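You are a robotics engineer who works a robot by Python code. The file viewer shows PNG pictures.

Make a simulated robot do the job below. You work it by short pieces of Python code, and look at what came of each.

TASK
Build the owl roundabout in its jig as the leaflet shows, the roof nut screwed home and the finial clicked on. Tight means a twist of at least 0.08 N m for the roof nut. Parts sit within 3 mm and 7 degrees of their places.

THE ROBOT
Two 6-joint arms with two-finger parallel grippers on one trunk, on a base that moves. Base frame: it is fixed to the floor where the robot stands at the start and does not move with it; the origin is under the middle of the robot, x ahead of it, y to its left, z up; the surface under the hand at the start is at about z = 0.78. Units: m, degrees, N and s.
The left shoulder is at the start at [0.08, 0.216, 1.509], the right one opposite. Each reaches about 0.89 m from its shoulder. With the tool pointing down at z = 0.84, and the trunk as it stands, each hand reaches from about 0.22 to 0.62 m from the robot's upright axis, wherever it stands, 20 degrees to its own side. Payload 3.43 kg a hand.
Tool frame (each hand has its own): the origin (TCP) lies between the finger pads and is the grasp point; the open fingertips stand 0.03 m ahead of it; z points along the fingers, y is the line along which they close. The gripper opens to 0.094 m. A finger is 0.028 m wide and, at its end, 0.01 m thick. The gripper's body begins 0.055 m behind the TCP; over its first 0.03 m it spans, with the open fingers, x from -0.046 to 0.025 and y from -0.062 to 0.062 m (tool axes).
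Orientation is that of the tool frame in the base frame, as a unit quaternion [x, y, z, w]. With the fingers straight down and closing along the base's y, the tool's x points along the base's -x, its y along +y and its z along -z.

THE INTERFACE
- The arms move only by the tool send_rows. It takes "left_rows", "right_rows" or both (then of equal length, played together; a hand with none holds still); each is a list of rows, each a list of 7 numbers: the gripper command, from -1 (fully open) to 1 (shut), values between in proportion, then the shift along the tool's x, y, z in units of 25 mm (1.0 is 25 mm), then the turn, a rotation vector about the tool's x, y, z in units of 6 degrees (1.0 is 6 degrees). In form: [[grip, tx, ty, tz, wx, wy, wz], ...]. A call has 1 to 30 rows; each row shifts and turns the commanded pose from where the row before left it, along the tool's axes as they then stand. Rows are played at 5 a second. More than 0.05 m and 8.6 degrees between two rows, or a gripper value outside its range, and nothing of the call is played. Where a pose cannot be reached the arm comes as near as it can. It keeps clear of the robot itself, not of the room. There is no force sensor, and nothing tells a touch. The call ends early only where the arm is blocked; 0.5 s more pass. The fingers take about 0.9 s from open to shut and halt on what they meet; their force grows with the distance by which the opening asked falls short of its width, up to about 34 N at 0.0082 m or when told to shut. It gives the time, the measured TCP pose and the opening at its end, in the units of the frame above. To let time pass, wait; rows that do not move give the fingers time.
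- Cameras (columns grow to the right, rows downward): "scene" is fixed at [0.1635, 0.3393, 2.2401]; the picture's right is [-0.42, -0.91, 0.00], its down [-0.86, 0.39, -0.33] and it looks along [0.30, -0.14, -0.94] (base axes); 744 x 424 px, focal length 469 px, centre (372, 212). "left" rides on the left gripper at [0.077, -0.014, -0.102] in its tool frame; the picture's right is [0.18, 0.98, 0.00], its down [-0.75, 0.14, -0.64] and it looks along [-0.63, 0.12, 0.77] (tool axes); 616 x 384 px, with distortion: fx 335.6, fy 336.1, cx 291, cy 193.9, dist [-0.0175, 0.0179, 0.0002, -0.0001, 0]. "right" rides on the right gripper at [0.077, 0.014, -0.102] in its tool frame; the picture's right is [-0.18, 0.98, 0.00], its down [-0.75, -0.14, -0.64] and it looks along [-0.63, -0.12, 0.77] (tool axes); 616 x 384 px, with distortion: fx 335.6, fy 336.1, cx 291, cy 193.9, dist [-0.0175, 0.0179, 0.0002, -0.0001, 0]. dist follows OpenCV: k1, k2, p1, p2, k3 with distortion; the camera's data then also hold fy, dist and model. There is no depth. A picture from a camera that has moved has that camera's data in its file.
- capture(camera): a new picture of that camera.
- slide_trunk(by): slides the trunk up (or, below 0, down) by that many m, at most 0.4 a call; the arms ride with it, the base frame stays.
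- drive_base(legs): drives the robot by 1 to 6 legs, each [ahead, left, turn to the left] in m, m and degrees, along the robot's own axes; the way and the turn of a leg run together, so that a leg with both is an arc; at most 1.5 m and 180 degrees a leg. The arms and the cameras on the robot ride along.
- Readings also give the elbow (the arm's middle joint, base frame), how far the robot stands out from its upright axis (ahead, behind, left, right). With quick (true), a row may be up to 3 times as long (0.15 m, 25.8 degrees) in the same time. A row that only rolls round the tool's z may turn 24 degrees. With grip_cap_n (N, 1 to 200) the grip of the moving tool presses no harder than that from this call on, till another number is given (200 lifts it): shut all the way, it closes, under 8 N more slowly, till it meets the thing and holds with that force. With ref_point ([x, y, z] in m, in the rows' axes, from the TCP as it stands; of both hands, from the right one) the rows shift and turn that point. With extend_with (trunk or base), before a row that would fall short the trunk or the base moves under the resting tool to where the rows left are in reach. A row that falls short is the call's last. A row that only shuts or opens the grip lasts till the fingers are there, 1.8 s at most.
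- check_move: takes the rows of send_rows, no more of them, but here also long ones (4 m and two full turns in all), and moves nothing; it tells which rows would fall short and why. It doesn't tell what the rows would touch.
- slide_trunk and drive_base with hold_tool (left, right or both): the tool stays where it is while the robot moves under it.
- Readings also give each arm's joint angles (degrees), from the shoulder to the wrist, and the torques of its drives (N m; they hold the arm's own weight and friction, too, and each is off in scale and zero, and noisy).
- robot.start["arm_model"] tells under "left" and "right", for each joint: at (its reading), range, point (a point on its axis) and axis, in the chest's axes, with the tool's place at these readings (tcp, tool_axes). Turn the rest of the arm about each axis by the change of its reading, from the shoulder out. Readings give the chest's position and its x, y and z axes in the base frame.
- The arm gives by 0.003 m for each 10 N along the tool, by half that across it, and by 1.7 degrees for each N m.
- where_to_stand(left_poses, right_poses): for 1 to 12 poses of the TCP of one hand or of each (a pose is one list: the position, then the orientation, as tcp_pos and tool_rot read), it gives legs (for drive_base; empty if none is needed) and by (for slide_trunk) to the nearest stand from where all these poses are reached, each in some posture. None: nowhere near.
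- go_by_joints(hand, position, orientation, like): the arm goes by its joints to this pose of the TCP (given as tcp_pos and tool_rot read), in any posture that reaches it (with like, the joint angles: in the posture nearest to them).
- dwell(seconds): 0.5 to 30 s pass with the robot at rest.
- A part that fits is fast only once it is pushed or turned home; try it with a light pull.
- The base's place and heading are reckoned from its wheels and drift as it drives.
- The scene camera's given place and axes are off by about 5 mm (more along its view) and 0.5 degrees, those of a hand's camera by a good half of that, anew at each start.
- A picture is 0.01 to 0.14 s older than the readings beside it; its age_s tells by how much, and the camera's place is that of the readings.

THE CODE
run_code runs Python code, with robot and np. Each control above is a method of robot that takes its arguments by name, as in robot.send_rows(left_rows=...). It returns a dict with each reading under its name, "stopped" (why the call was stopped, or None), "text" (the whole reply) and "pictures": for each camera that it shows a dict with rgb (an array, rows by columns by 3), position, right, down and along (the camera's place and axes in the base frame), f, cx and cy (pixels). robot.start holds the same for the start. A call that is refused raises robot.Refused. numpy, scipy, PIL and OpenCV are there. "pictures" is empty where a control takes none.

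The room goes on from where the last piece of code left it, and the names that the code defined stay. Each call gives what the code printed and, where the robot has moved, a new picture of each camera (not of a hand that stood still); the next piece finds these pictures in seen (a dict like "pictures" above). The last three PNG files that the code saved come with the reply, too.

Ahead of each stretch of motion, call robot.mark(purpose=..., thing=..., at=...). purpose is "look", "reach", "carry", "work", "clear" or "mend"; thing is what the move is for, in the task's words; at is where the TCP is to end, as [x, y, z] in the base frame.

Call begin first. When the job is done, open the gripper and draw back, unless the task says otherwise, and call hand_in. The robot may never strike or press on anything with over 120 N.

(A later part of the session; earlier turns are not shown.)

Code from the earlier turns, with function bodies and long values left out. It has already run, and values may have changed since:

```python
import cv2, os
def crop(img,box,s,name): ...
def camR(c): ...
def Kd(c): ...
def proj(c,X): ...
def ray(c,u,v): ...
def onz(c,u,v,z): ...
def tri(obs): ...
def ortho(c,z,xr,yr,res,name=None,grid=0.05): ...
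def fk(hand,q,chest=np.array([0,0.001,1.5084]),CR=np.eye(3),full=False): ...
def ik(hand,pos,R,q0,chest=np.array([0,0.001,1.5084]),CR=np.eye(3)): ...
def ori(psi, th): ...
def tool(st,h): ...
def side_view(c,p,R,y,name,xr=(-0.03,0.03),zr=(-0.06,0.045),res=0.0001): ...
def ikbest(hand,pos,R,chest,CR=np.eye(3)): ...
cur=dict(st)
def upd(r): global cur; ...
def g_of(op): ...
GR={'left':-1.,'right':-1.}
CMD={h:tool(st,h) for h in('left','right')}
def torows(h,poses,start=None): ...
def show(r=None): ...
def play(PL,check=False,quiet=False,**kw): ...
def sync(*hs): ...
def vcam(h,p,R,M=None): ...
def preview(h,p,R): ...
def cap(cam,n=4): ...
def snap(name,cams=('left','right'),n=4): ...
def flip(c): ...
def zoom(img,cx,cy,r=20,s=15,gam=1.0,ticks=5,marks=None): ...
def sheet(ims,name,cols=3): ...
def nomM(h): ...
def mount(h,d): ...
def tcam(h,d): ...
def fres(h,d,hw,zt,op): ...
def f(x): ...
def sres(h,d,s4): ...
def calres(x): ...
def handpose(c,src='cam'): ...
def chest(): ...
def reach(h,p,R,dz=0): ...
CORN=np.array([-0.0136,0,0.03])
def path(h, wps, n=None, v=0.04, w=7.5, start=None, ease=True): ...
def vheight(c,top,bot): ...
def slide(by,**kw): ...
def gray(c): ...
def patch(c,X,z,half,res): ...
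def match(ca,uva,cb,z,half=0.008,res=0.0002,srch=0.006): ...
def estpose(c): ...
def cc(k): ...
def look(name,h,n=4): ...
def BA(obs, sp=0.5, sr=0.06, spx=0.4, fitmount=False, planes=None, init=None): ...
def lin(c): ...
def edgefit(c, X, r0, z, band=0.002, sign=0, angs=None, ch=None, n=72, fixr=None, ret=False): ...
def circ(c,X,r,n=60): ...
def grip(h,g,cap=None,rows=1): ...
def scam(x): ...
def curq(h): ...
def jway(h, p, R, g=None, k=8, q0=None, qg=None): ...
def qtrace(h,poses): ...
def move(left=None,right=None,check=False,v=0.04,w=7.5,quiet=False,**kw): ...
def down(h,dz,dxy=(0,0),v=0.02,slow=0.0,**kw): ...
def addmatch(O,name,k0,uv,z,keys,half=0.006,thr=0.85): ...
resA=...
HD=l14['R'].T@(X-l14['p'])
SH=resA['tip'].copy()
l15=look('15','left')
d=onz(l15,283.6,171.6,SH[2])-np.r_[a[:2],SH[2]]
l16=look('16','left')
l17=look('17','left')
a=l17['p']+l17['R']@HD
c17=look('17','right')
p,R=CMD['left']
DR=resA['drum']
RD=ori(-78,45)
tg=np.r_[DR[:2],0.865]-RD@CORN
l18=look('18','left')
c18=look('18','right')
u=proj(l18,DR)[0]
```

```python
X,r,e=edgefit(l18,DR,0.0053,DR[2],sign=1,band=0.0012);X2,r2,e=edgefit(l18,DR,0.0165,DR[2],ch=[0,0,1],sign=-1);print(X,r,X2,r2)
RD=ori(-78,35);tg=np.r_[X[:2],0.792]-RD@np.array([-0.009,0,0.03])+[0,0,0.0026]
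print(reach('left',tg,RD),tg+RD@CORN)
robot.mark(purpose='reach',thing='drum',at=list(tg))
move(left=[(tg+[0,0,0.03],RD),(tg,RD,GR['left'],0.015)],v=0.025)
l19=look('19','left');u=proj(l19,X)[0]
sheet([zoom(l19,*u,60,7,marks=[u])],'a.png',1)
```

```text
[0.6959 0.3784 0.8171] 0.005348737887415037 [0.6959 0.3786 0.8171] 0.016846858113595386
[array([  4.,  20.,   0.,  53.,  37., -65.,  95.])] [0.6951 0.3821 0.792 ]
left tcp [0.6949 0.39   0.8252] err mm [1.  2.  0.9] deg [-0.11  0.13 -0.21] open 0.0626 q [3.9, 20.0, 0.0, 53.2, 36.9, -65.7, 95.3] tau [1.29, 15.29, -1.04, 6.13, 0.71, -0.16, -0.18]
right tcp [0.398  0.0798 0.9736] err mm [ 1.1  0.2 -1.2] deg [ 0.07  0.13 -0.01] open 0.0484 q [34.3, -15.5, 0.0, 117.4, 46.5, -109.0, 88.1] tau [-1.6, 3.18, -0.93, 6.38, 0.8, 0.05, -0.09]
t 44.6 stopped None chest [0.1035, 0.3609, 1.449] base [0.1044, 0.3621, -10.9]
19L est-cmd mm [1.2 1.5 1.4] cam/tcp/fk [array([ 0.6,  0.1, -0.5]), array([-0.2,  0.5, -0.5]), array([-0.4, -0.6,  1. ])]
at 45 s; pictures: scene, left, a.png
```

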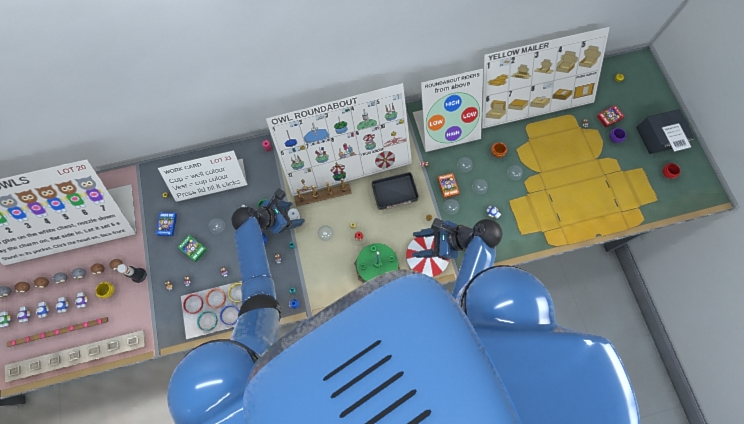

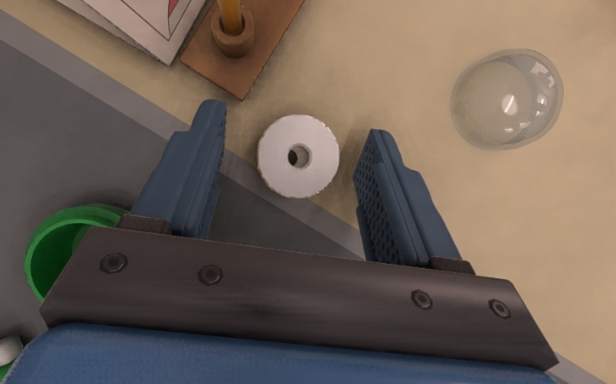

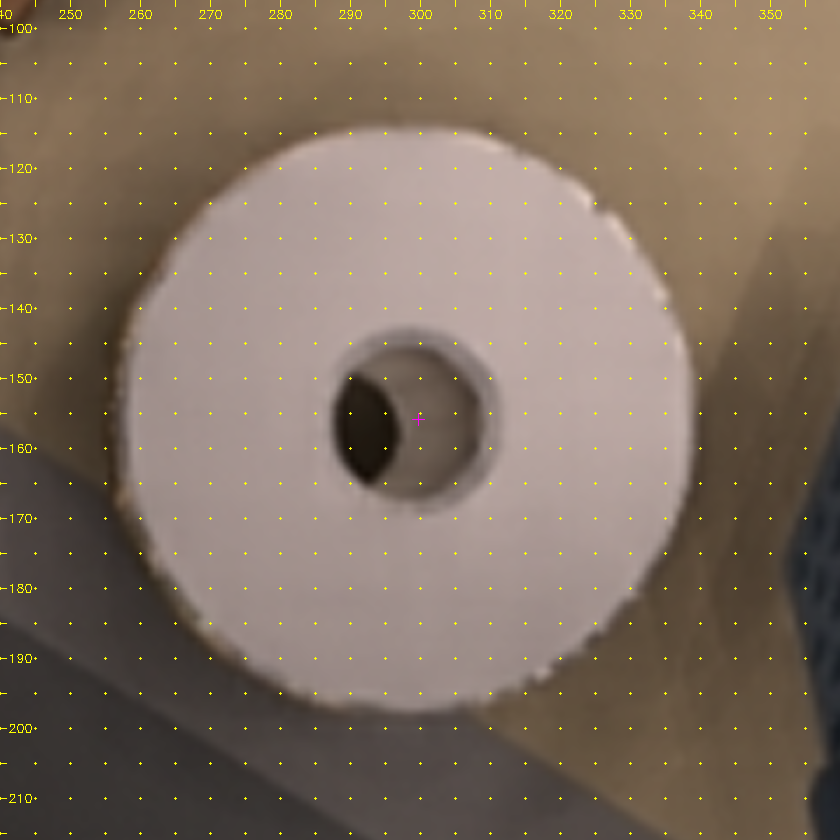

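```python
grip('left',1.0,cap=15)
l20=look('20','left');zd=DR[2]
X,r,e=edgefit(l20,onz(l20,297,156,zd),0.0052,zd,sign=1,band=0.0008);X2,r2,e=edgefit(l20,X,0.0168,zd,ch=[0,0,1],sign=-1,angs=np.r_[-120:-36:4,60:144:4]);print(X,r,X2,r2)
HR=l20['R'].T@(X-l20['p']);HDRUM=zd-0.7778;print(HR)
assert 0.028<cur['left_opening']<0.037
SHL=np.array([0.4321,0.2046,0.963])
R=ori(-92,35);p0,R0_=CMD['left']
tg=SHL+[0,0,HDRUM+0.008]-R@HR
robot.mark(purpose='carry',thing='drum',at=list(tg))
move(left=[(p0+[0,0,0.04],R0_,1,0.025),(p0+[-0.04,0,0.13],R0_),(tg+[0.05,0.05,0.012],R),(tg+[0.01,0.012,0.006],R),(tg,R,1,0.01)])
l21=look('21','left');a=l21['p']+l21['R']@HR;print(a)
def borecheck(c,a,H,tip,rt=0.0035,rb=0.0046,rtop=0.0052):
    u=proj(c,a)[0]-[3,0]
    sheet([zoom(c,*u,22,18,gam=0.6,marks=[proj(c,tip),circ(c,a,rtop),circ(c,a-[0,0,H-0.001],rb),circ(c,np.r_[a[:2],tip[2]],rt)]),zoom(c,*u,22,18,gam=0.6)],'a.png',2)
borecheck(l21,a,HDRUM,SHL)
```

```text
left tcp [0.6952 0.3895 0.8266] err mm [0.1 0.  0.9] deg [ 0.13 -0.07  0.04] open 0.0332 q [3.9, 19.9, 0.0, 53.3, 36.9, -65.7, 95.4] tau [0.75, 15.45, -0.98, 5.78, 0.56, 0.07, -0.13]
right tcp [0.3978 0.0797 0.9736] err mm [ 0.9  0.1 -1.2] deg [ 0.07  0.13 -0.01] open 0.0484 q [34.3, -15.5, 0.0, 117.3, 46.5, -109.0, 88.1] tau [-1.21, 3.43, -0.29, 6.42, 0.8, 0.02, -0.08]
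t 46.8 stopped None chest [0.1032, 0.3608, 1.449] base [0.1044, 0.3621, -10.9]
20L est-cmd mm [-0.1 -0.5  0.8] cam/tcp/fk [array([ 0.9, -0.4, -0.2]), array([0.2, 0.5, 0.1]), array([-1.1, -0.1,  0.1])]
[0.6968 0.3785 0.8171] 0.005039020503492247 [0.6968 0.3789 0.8171] 0.016785971079177873
[0.0033 0.0005 0.0137]
left tcp [0.4321 0.217  1.0168] err mm [-0.8  1.8 -2.9] deg [ 0.27 -0.43  0.1 ] open 0.0332 q [-36.0, -4.6, 0.0, 119.7, 23.7, -89.1, 139.7] tau [1.22, 8.56, -0.97, 6.77, 0.66, 0.78, -0.23]
right tcp [0.3979 0.0798 0.9736] err mm [ 1.   0.2 -1.2] deg [ 0.07  0.13 -0.01] open 0.0484 q [34.3, -15.5, 0.0, 117.4, 46.5, -109.0, 88.1] tau [-1.23, 3.5, -0.12, 6.61, 0.75, -0.01, -0.06]
t 50.0 stopped None chest [0.1034, 0.361, 1.449] base [0.1044, 0.3621, -10.9]
21L est-cmd mm [-0.8  0.8 -2.9] cam/tcp/fk [array([ 0.3, -0.1, -0.7]), array([ 0.,  1., -0.]), array([-0.3, -0.9,  0.7])]
[0.4313 0.2055 1.0074]
at 50 s; pictures: scene, left, a.png
```

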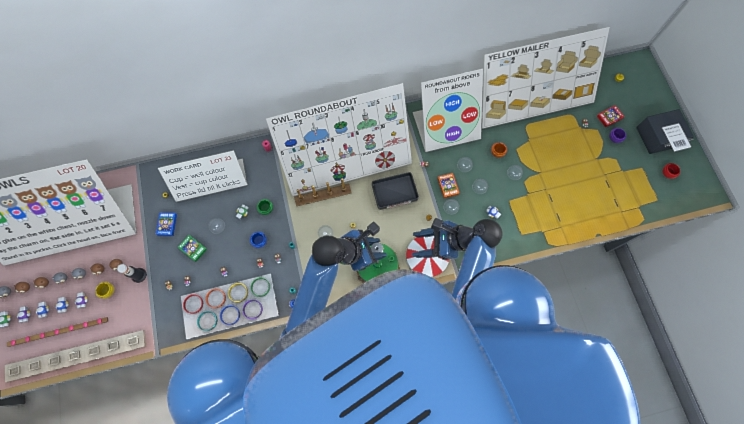

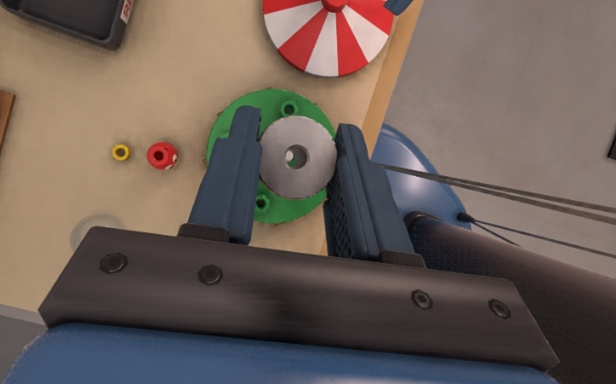

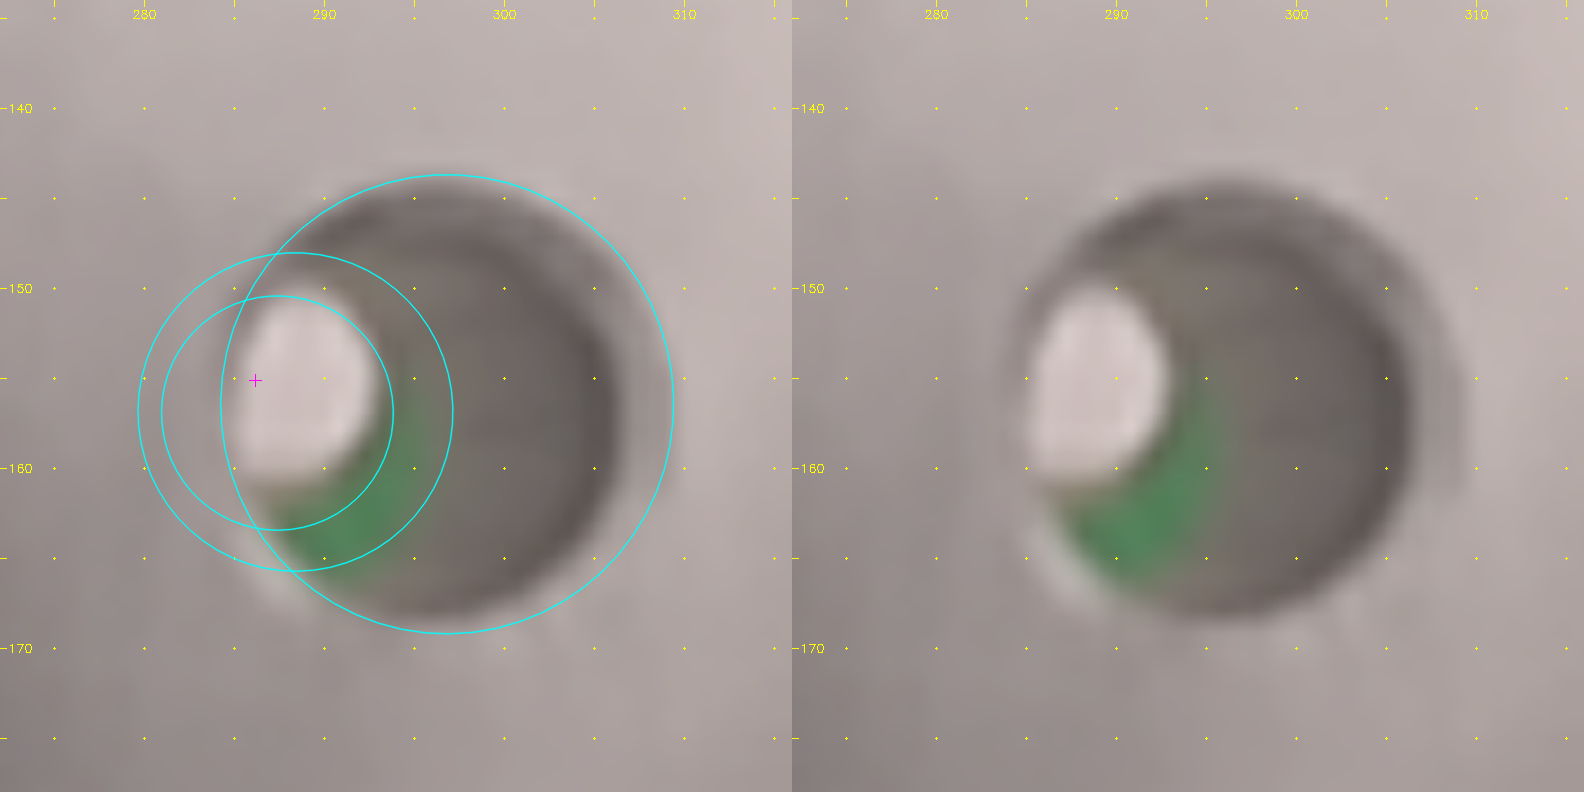

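```python
d=onz(l21,287.5,154.5,SHL[2])-np.r_[a[:2],SHL[2]];print(d)
robot.mark(purpose='carry',thing='drum',at=list(CMD['left'][0]-[0,0,0.13]))
down('left',0.055,d[:2],v=0.012,slow=0.014)
l22=look('22','left');a=l22['p']+l22['R']@HR;print(a)
borecheck(l22,a,HDRUM,SHL)
```

```text
[ 0.0001 -0.0013  0.    ]
left tcp [0.4311 0.2135 0.9612] err mm [-1.1 -1.2 -0.6] deg [ 0.02  0.12 -0.15] open 0.0332 q [-36.3, -6.5, 0.0, 111.3, 24.0, -79.6, 135.8] tau [0.92, 7.56, -0.83, 6.91, 0.66, 0.8, -0.2]
right tcp [0.3978 0.0799 0.9737] err mm [ 0.9  0.3 -1.1] deg [ 0.07  0.13 -0.01] open 0.0484 q [34.3, -15.5, 0.0, 117.4, 46.5, -109.0, 88.1] tau [-1.32, 3.42, -0.47, 6.27, 0.82, 0.03, -0.05]
t 51.9 stopped None chest [0.1033, 0.361, 1.449] base [0.1044, 0.3621, -10.9]
22L est-cmd mm [-0.6 -1.4 -0.5] cam/tcp/fk [array([ 0.9, -0.1, -0.2]), array([-0.5,  0.2, -0.1]), array([-0.4, -0.1,  0.3])]
[0.4308 0.2028 0.9519]
at 52 s; pictures: scene, left, a.png
```

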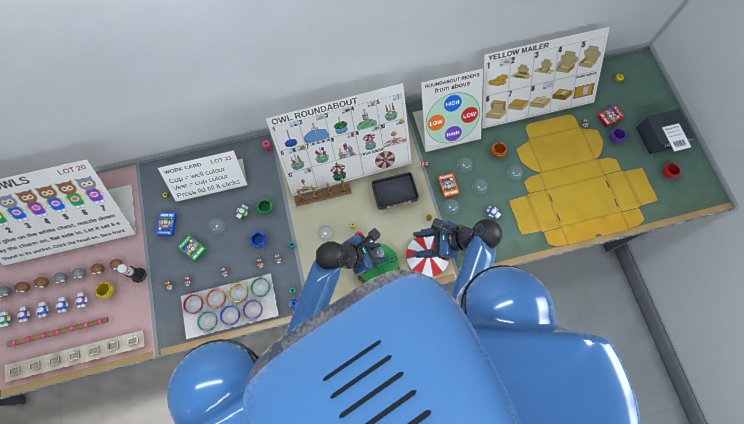

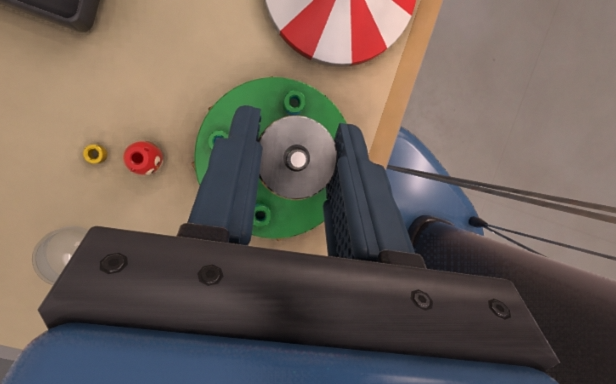

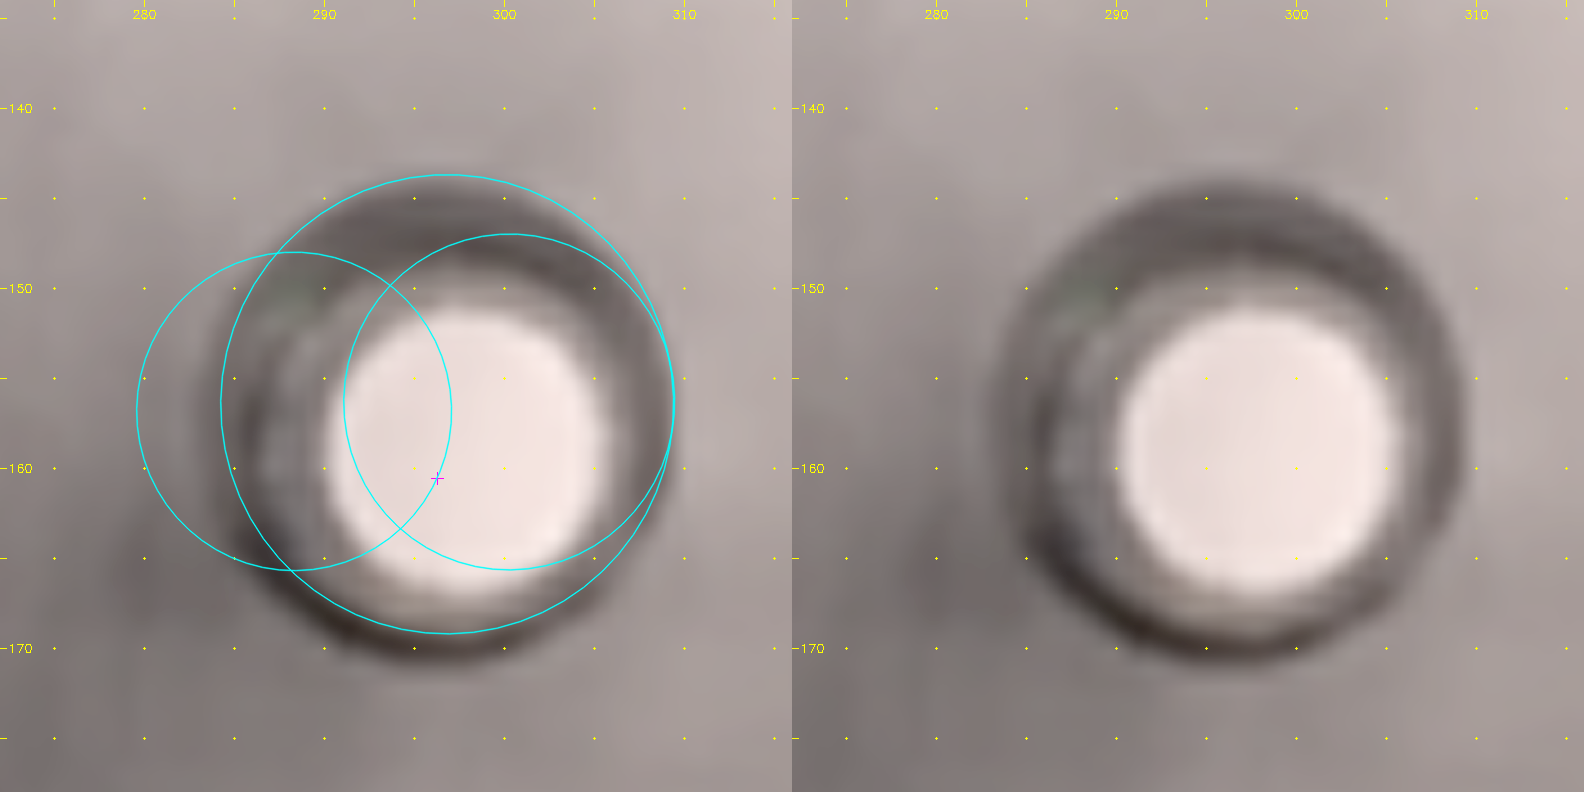

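```python
R=l22['R'];tg=np.array([0.4318,0.2040,0.8758])-R@HR
robot.mark(purpose='carry',thing='drum',at=list(tg))
move(left=[(tg+[0,0,0.012],R),(tg,R,1,0.007)],v=0.02)
l23=look('23','left');a=l23['p']+l23['R']@HR;print(a)
c23=look('23','right');c1=cc('1R');l18=cc('18L');l19=cc('19L')
crop(c23['rgb'],(160,0,380,170),5,'a.png')
sheet([zoom(l18,231,42,20,12),zoom(l18,236,97,20,12),zoom(l18,274,42,20,12),zoom(l19,232,33,20,12)],'b.png',4)
```

```text
left tcp [0.4314 0.2152 0.8856] err mm [-1.2  0.7  0.4] deg [ 0.   -0.05  0.13] open 0.0332 q [-36.2, -7.0, 0.0, 98.3, 25.8, -67.3, 129.8] tau [1.67, 6.81, -0.67, 6.48, 0.47, 0.28, -0.21]
right tcp [0.3979 0.0796 0.9736] err mm [ 1.  -0.  -1.2] deg [ 0.07  0.13 -0.01] open 0.0484 q [34.3, -15.5, 0.0, 117.4, 46.5, -109.0, 88.1] tau [-1.22, 3.69, -0.47, 6.43, 0.76, 0.05, -0.06]
t 53.6 stopped None chest [0.1034, 0.3607, 1.449] base [0.1044, 0.3621, -10.9]
23L est-cmd mm [-1.5 -0.3  0.7] cam/tcp/fk [array([ 0.1, -0.8, -0.5]), array([ 0.3,  0.9, -0.3]), array([-0.3, -0.2,  0.8])]
[0.4303 0.2037 0.8765]
23R est-cmd mm [ 0.2 -0.1 -0.1] cam/tcp/fk [array([0.1, 1. , 0.8]), array([ 0.8,  0. , -1.1]), array([-0.9, -1.1,  0.2])]
at 54 s; pictures: scene, left, a.png, b.png
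```

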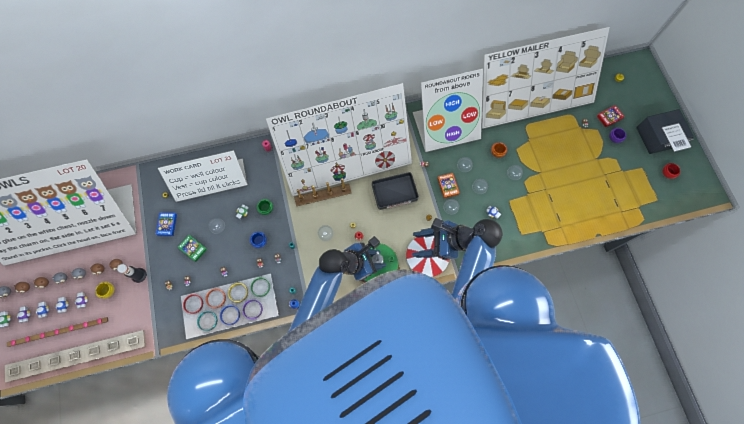

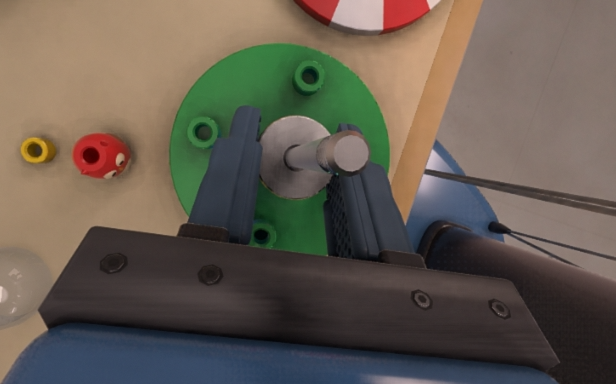

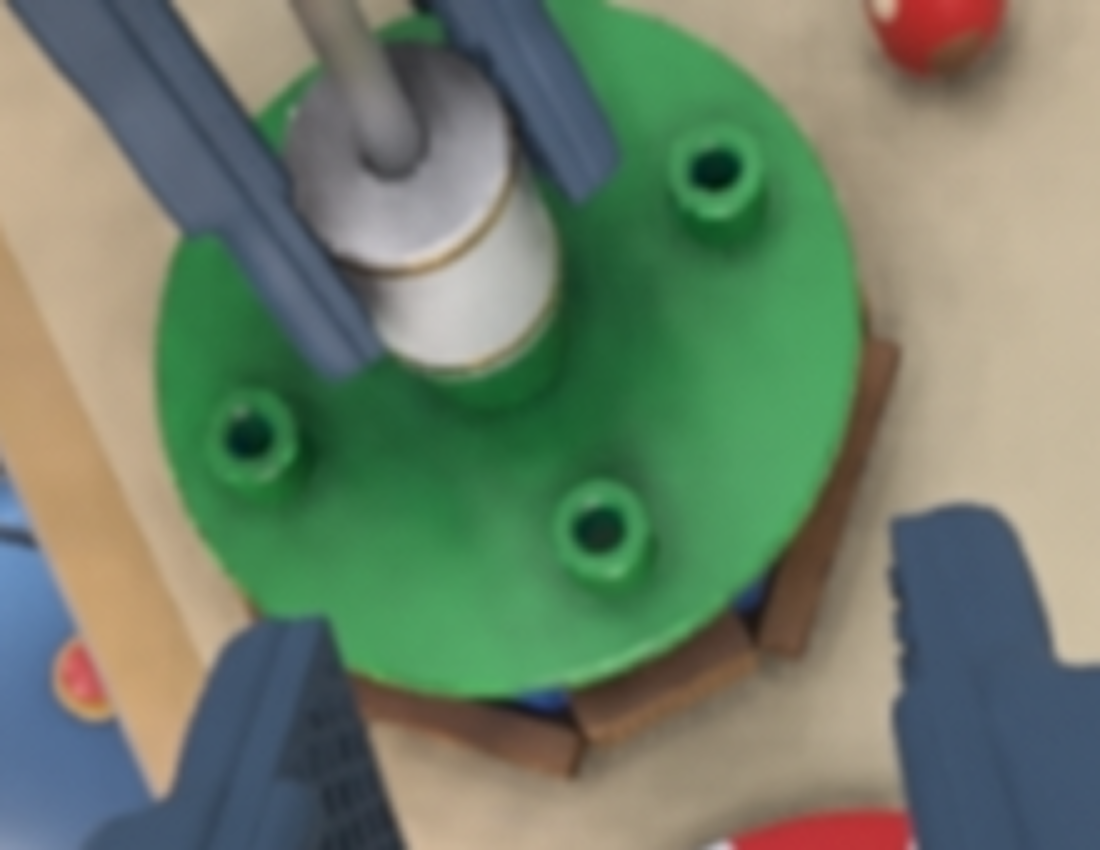

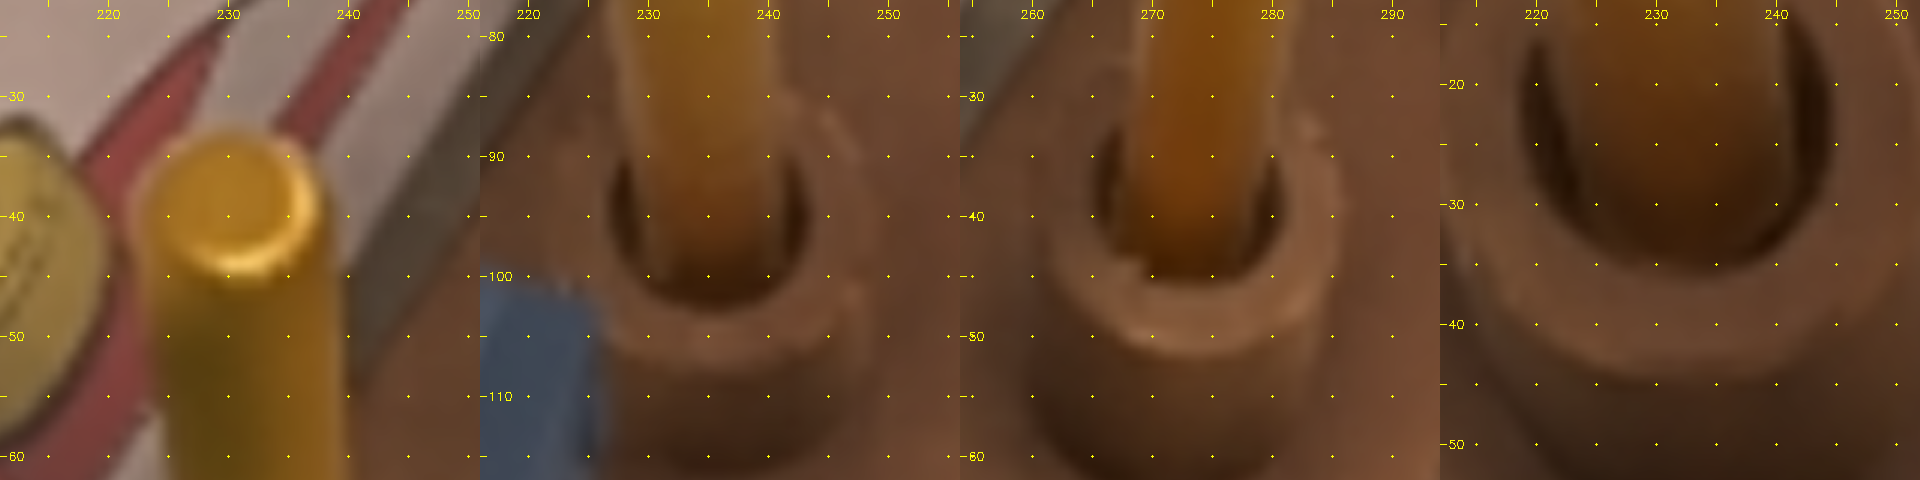

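```python
P1,e=tri([(c1,558.5,112.5),(l18,230.5,38.3)]);print('pole1 top',P1,e)
B1,e=tri([(c1,514.5,81),(l18,235.2,94.8),(l19,231.6,22.5)]);print('rack1',B1,e)
print('rack2',tri([(c1,466,89.3),(l18,273,38.3)]))
print('dia',np.linalg.norm(onz(l18,222.3,41,P1[2]-.001)-onz(l18,238.7,41,P1[2]-.001)))
zs=0.8315
SK={}
for n,az in(('F',-10),('L',80),('N',170),('R',-100)):
    X=np.r_[np.array([0.4318,0.2045])+0.0451*np.array([np.cos(np.radians(az)),np.sin(np.radians(az))]),zs];SK[n]=X
    for k in('21L','22L','23L','23R'):
        if (n,k[-1]) in(('N','L'),('L','R')): continue
        try: print(n,k,edgefit(cc(k),X,0.0047,zs,sign=1,band=0.0016,ch=[0,1,0]))
        except Exception as ex: print(n,k,'x')
print('tip',onz(l23,350.5,153.5,0.963))
sheet([zoom(l23,*proj(l23,SK[n])[0],20,12,marks=[circ(l23,SK[n],0.0049)]) for n in 'FLR']+[zoom(l23,348,153,30,8)]+[zoom(c23,*proj(c23,SK[n])[0],20,12,marks=[circ(c23,SK[n],0.0049)]) for n in 'FNR'],'a.png',4)
```

```text
pole1 top [0.7414 0.3346 0.8725] [array([-0.1,  0.4]), array([0.5, 0.7])]
rack1 [0.7421 0.3346 0.8013] [array([ 0.1, -0.3]), array([-0.5, -0.2]), array([ 0.3, -0.2])]
rack2 (array([0.7324, 0.2883, 0.8037]), [array([ 0.1, -0.2]), array([-0.2, -0.3])])
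dia 0.007531444071881168
F 21L (array([0.4765, 0.1964, 0.8315]), np.float64(0.004808168500574966), np.float64(0.28516754996343474))
F 22L (array([0.4768, 0.1964, 0.8315]), np.float64(0.004983472864469487), np.float64(0.13803008398298466))
F 23L (array([0.4766, 0.1962, 0.8315]), np.float64(0.005167445535751357), np.float64(0.04980108632835334))
F 23R (array([0.478 , 0.1971, 0.8315]), np.float64(0.004501870264007526), np.float64(0.1213640807626426))
L 21L (array([0.4396, 0.2495, 0.8315]), np.float64(0.004701811883771377), np.float64(0.12439891194083197))
L 22L (array([0.4394, 0.2491, 0.8315]), np.float64(0.004493081600878617), np.float64(0.1476860583587749))
L 23L (array([0.4391, 0.2485, 0.8315]), np.float64(0.004700978029350123), np.float64(0.1783823681409955))
N 23R (array([0.3875, 0.2129, 0.8315]), np.float64(0.00463505946318119), np.float64(0.09351277917619605))
R 21L (array([0.4241, 0.1601, 0.8315]), np.float64(0.00510872859349806), np.float64(0.10475494810578301))
R 22L (array([0.424 , 0.1592, 0.8315]), np.float64(0.0047503721132509625), np.float64(0.1017543374477583))
R 23L (array([0.4238, 0.1589, 0.8315]), np.float64(0.004915799661620481), np.float64(0.09506454721445978))
R 23R (array([0.4248, 0.1599, 0.8315]), np.float64(0.004604540324640862), np.float64(0.085550231936796))
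tip [0.4321 0.2041 0.963 ]
at 54 s; pictures: a.png
```

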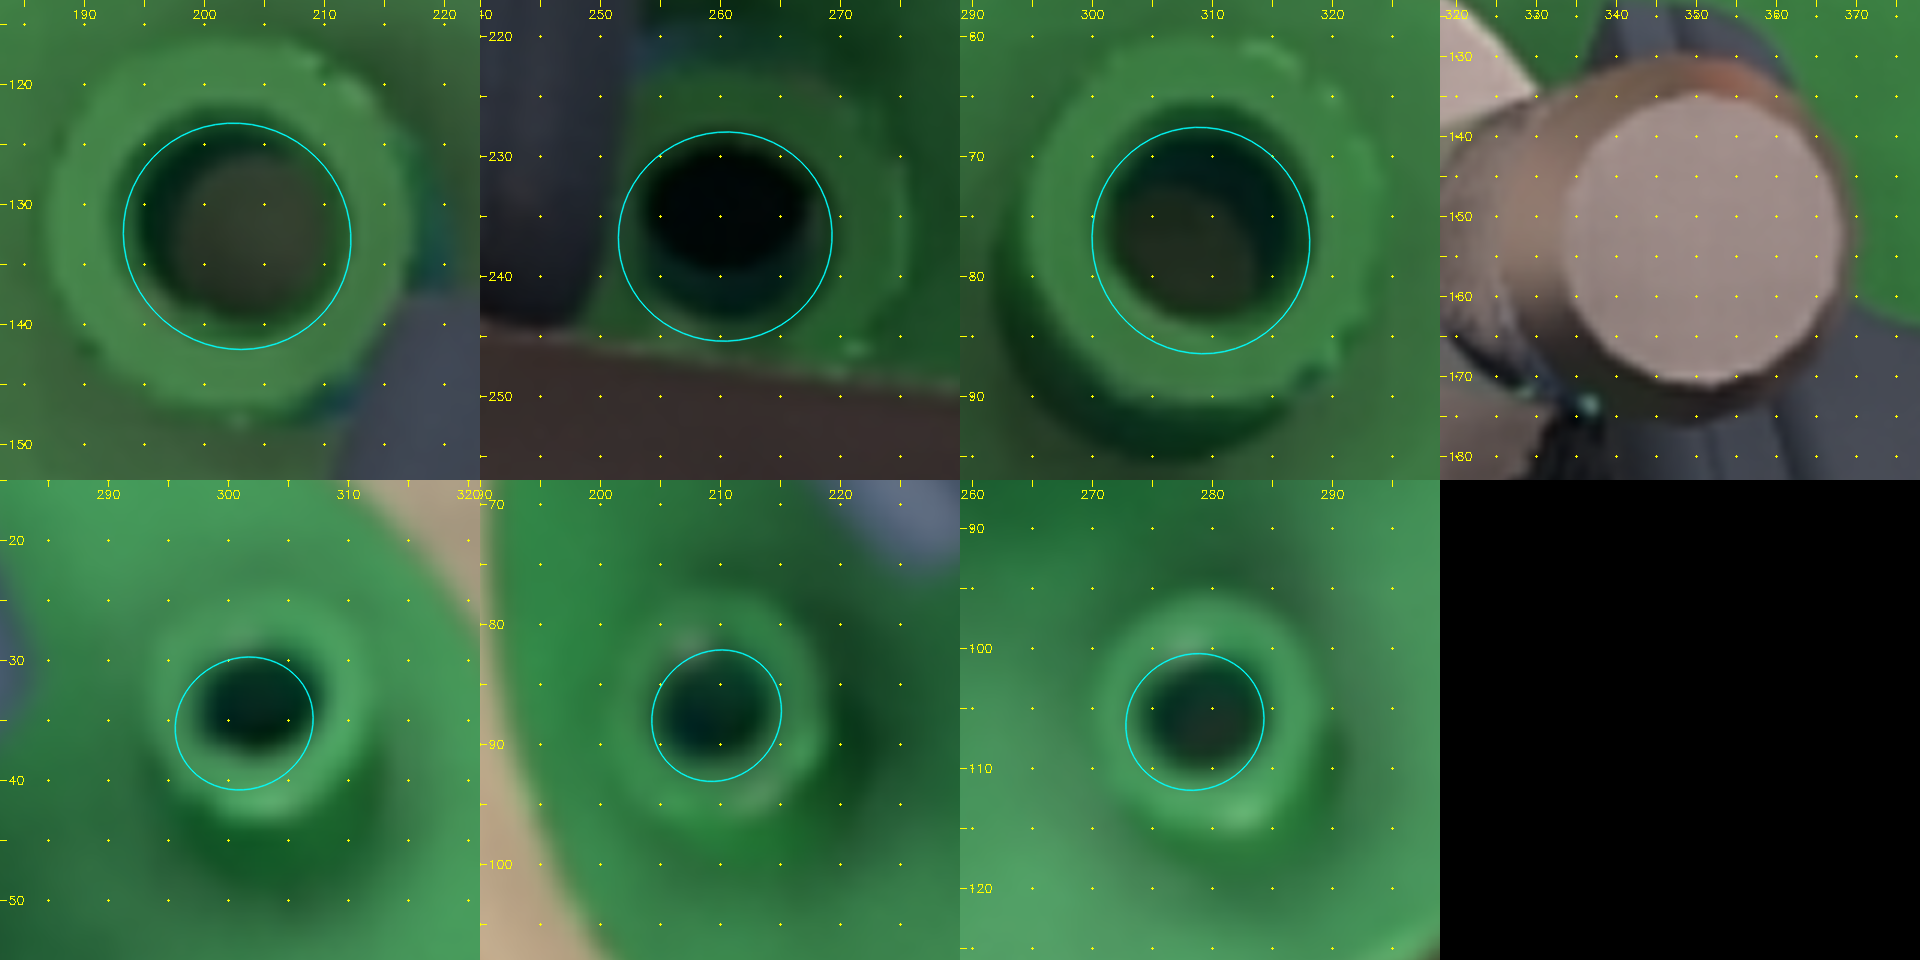

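```python
SK={'F':np.array([0.4767,0.1963,0.832]),'L':np.array([0.4394,0.2490,0.832]),'N':np.array([0.3871,0.2124,0.832]),'R':np.array([0.4240,0.1594,0.832])}
p,R=CMD['left']
robot.mark(purpose='clear',thing='drum',at=list(p-0.07*R[:,2]))
play({'left':[(p,R,g_of(0.048))]},quiet=True)
RP=ori(160,-12);GP=np.array([-0.001,0,0.011])   # where the pole's top sits in the tool
tg=P1+[0,0,0.04]-RP@GP
p1=p-0.06*R[:,2]+[0,0.012,0];p2=p1+[0.02,0.035,0.02]
ch,CR=chest();q2,_e=ik('left',p2,R,curq('left'),ch,CR)
W=[(p-0.03*R[:,2],R,GR['left'],0.025),(p1,R),(p2,R)]+jway('left',tg,RP,g=g_of(0.03),q0=q2)
print([w[0].round(3) for w in W])
robot.mark(purpose='reach',thing='pole',at=list(tg))
move(left=W)
l24=look('24','left');c24=look('24','right')
sheet([zoom(l24,*proj(l24,P1)[0],50,8,marks=[proj(l24,P1),proj(l24,B1)])],'a.png',1)
crop(flip(l24),(0,100,616,384),2.8,'b.png')
```

```text
[array([0.432, 0.231, 0.911]), array([0.432, 0.26 , 0.935]), array([0.452, 0.295, 0.955]), array([0.49 , 0.294, 0.939]), array([0.528, 0.294, 0.926]), array([0.566, 0.296, 0.916]), array([0.603, 0.3  , 0.911]), array([0.639, 0.306, 0.908]), array([0.673, 0.314, 0.91 ]), array([0.707, 0.324, 0.915]), array([0.738, 0.336, 0.923])]
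left tcp [0.741  0.3377 0.9223] err mm [ 2.7  2.  -0.7] deg [ 0.16  0.08 -0.14] open 0.0297 q [-12.8, 27.9, 0.0, 64.7, -0.7, -80.8, 3.2] tau [1.02, 18.07, -1.17, 6.69, -0.21, 0.06, -0.16]
right tcp [0.3981 0.0797 0.9735] err mm [ 1.   0.1 -1.2] deg [ 0.06  0.12 -0.01] open 0.0484 q [34.3, -15.5, 0.0, 117.4, 46.5, -109.0, 88.1] tau [-1.43, 3.77, -0.28, 6.38, 0.83, -0.01, -0.14]
t 58.7 stopped None chest [0.1036, 0.3627, 1.448] base [0.1044, 0.3621, -10.9]
24L est-cmd mm [ 1.7  1.7 -0.5] cam/tcp/fk [array([-0.2, -0.8,  0.8]), array([ 1. ,  0.3, -0.2]), array([-0.8,  0.5, -0.6])]
24R est-cmd mm [ 0.2  0.7 -0.4] cam/tcp/fk [array([0.1, 0.4, 1.2]), array([ 0.8, -0.6, -0.8]), array([-1. ,  0.2, -0.4])]
at 59 s; pictures: scene, left, a.png, b.png
```

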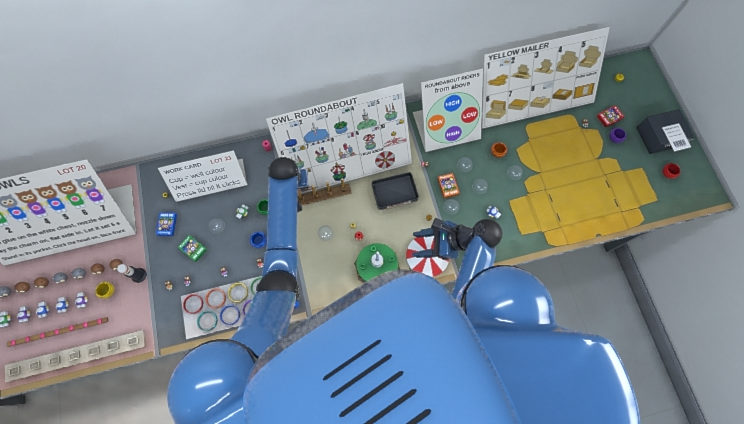

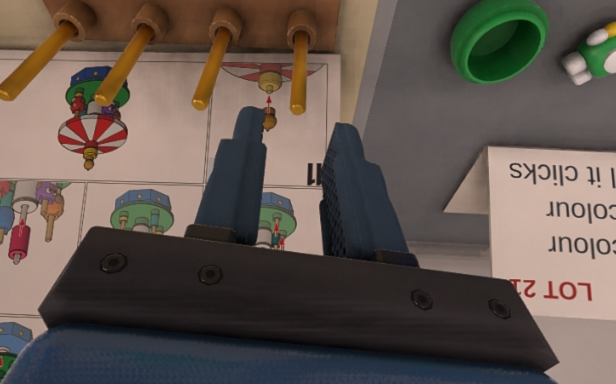

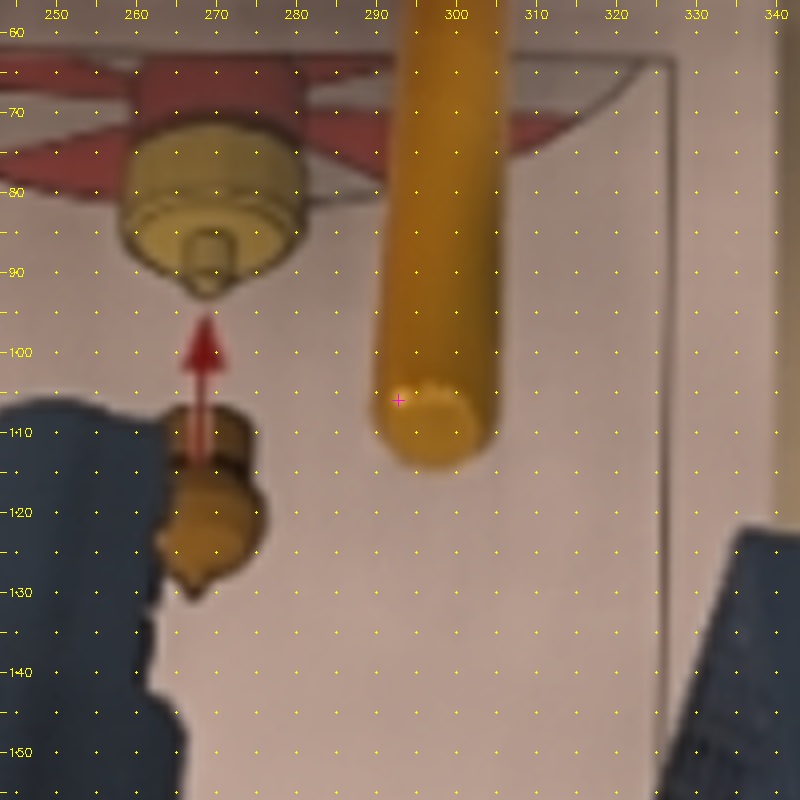

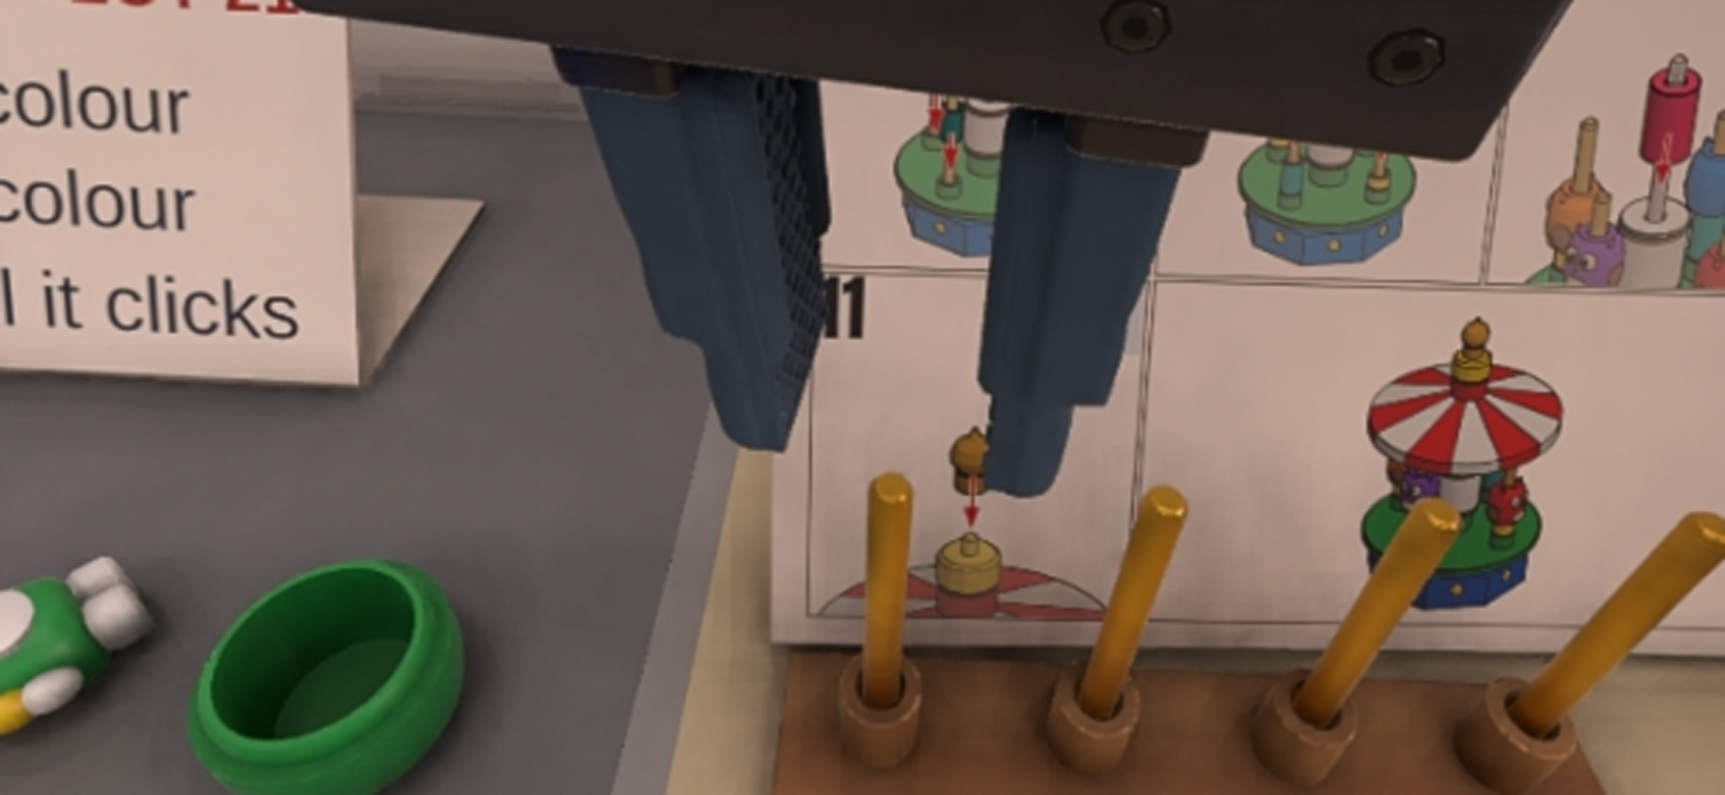

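```python
sheet([zoom(l24,u,v,16,14) for u,v in[(297,108),(199,104),(103,98),(8,93),(301,38),(225,33),(148,28),(70,22)]],'a.png',4)
f=flip(l24)
sheet([cv2.resize(f[205:325,475:575],None,fx=8,fy=8,interpolation=cv2.INTER_CUBIC),cv2.resize(f[100:220,516:616],None,fx=8,fy=8,interpolation=cv2.INTER_CUBIC)],'b.png',2)
for i in range(3):
    c=robot.capture(camera='left')['pictures']['left'];print(c['position'],c['along'],c['age_s'])
```

```text
[0.6448 0.357  1.0075] [ 0.7669 -0.1585 -0.6219] 0.107
[0.6448 0.357  1.0075] [ 0.7669 -0.1585 -0.6219] 0.107
[0.6448 0.357  1.0075] [ 0.7669 -0.1585 -0.6219] 0.107
at 59 s; pictures: a.png, b.png
```

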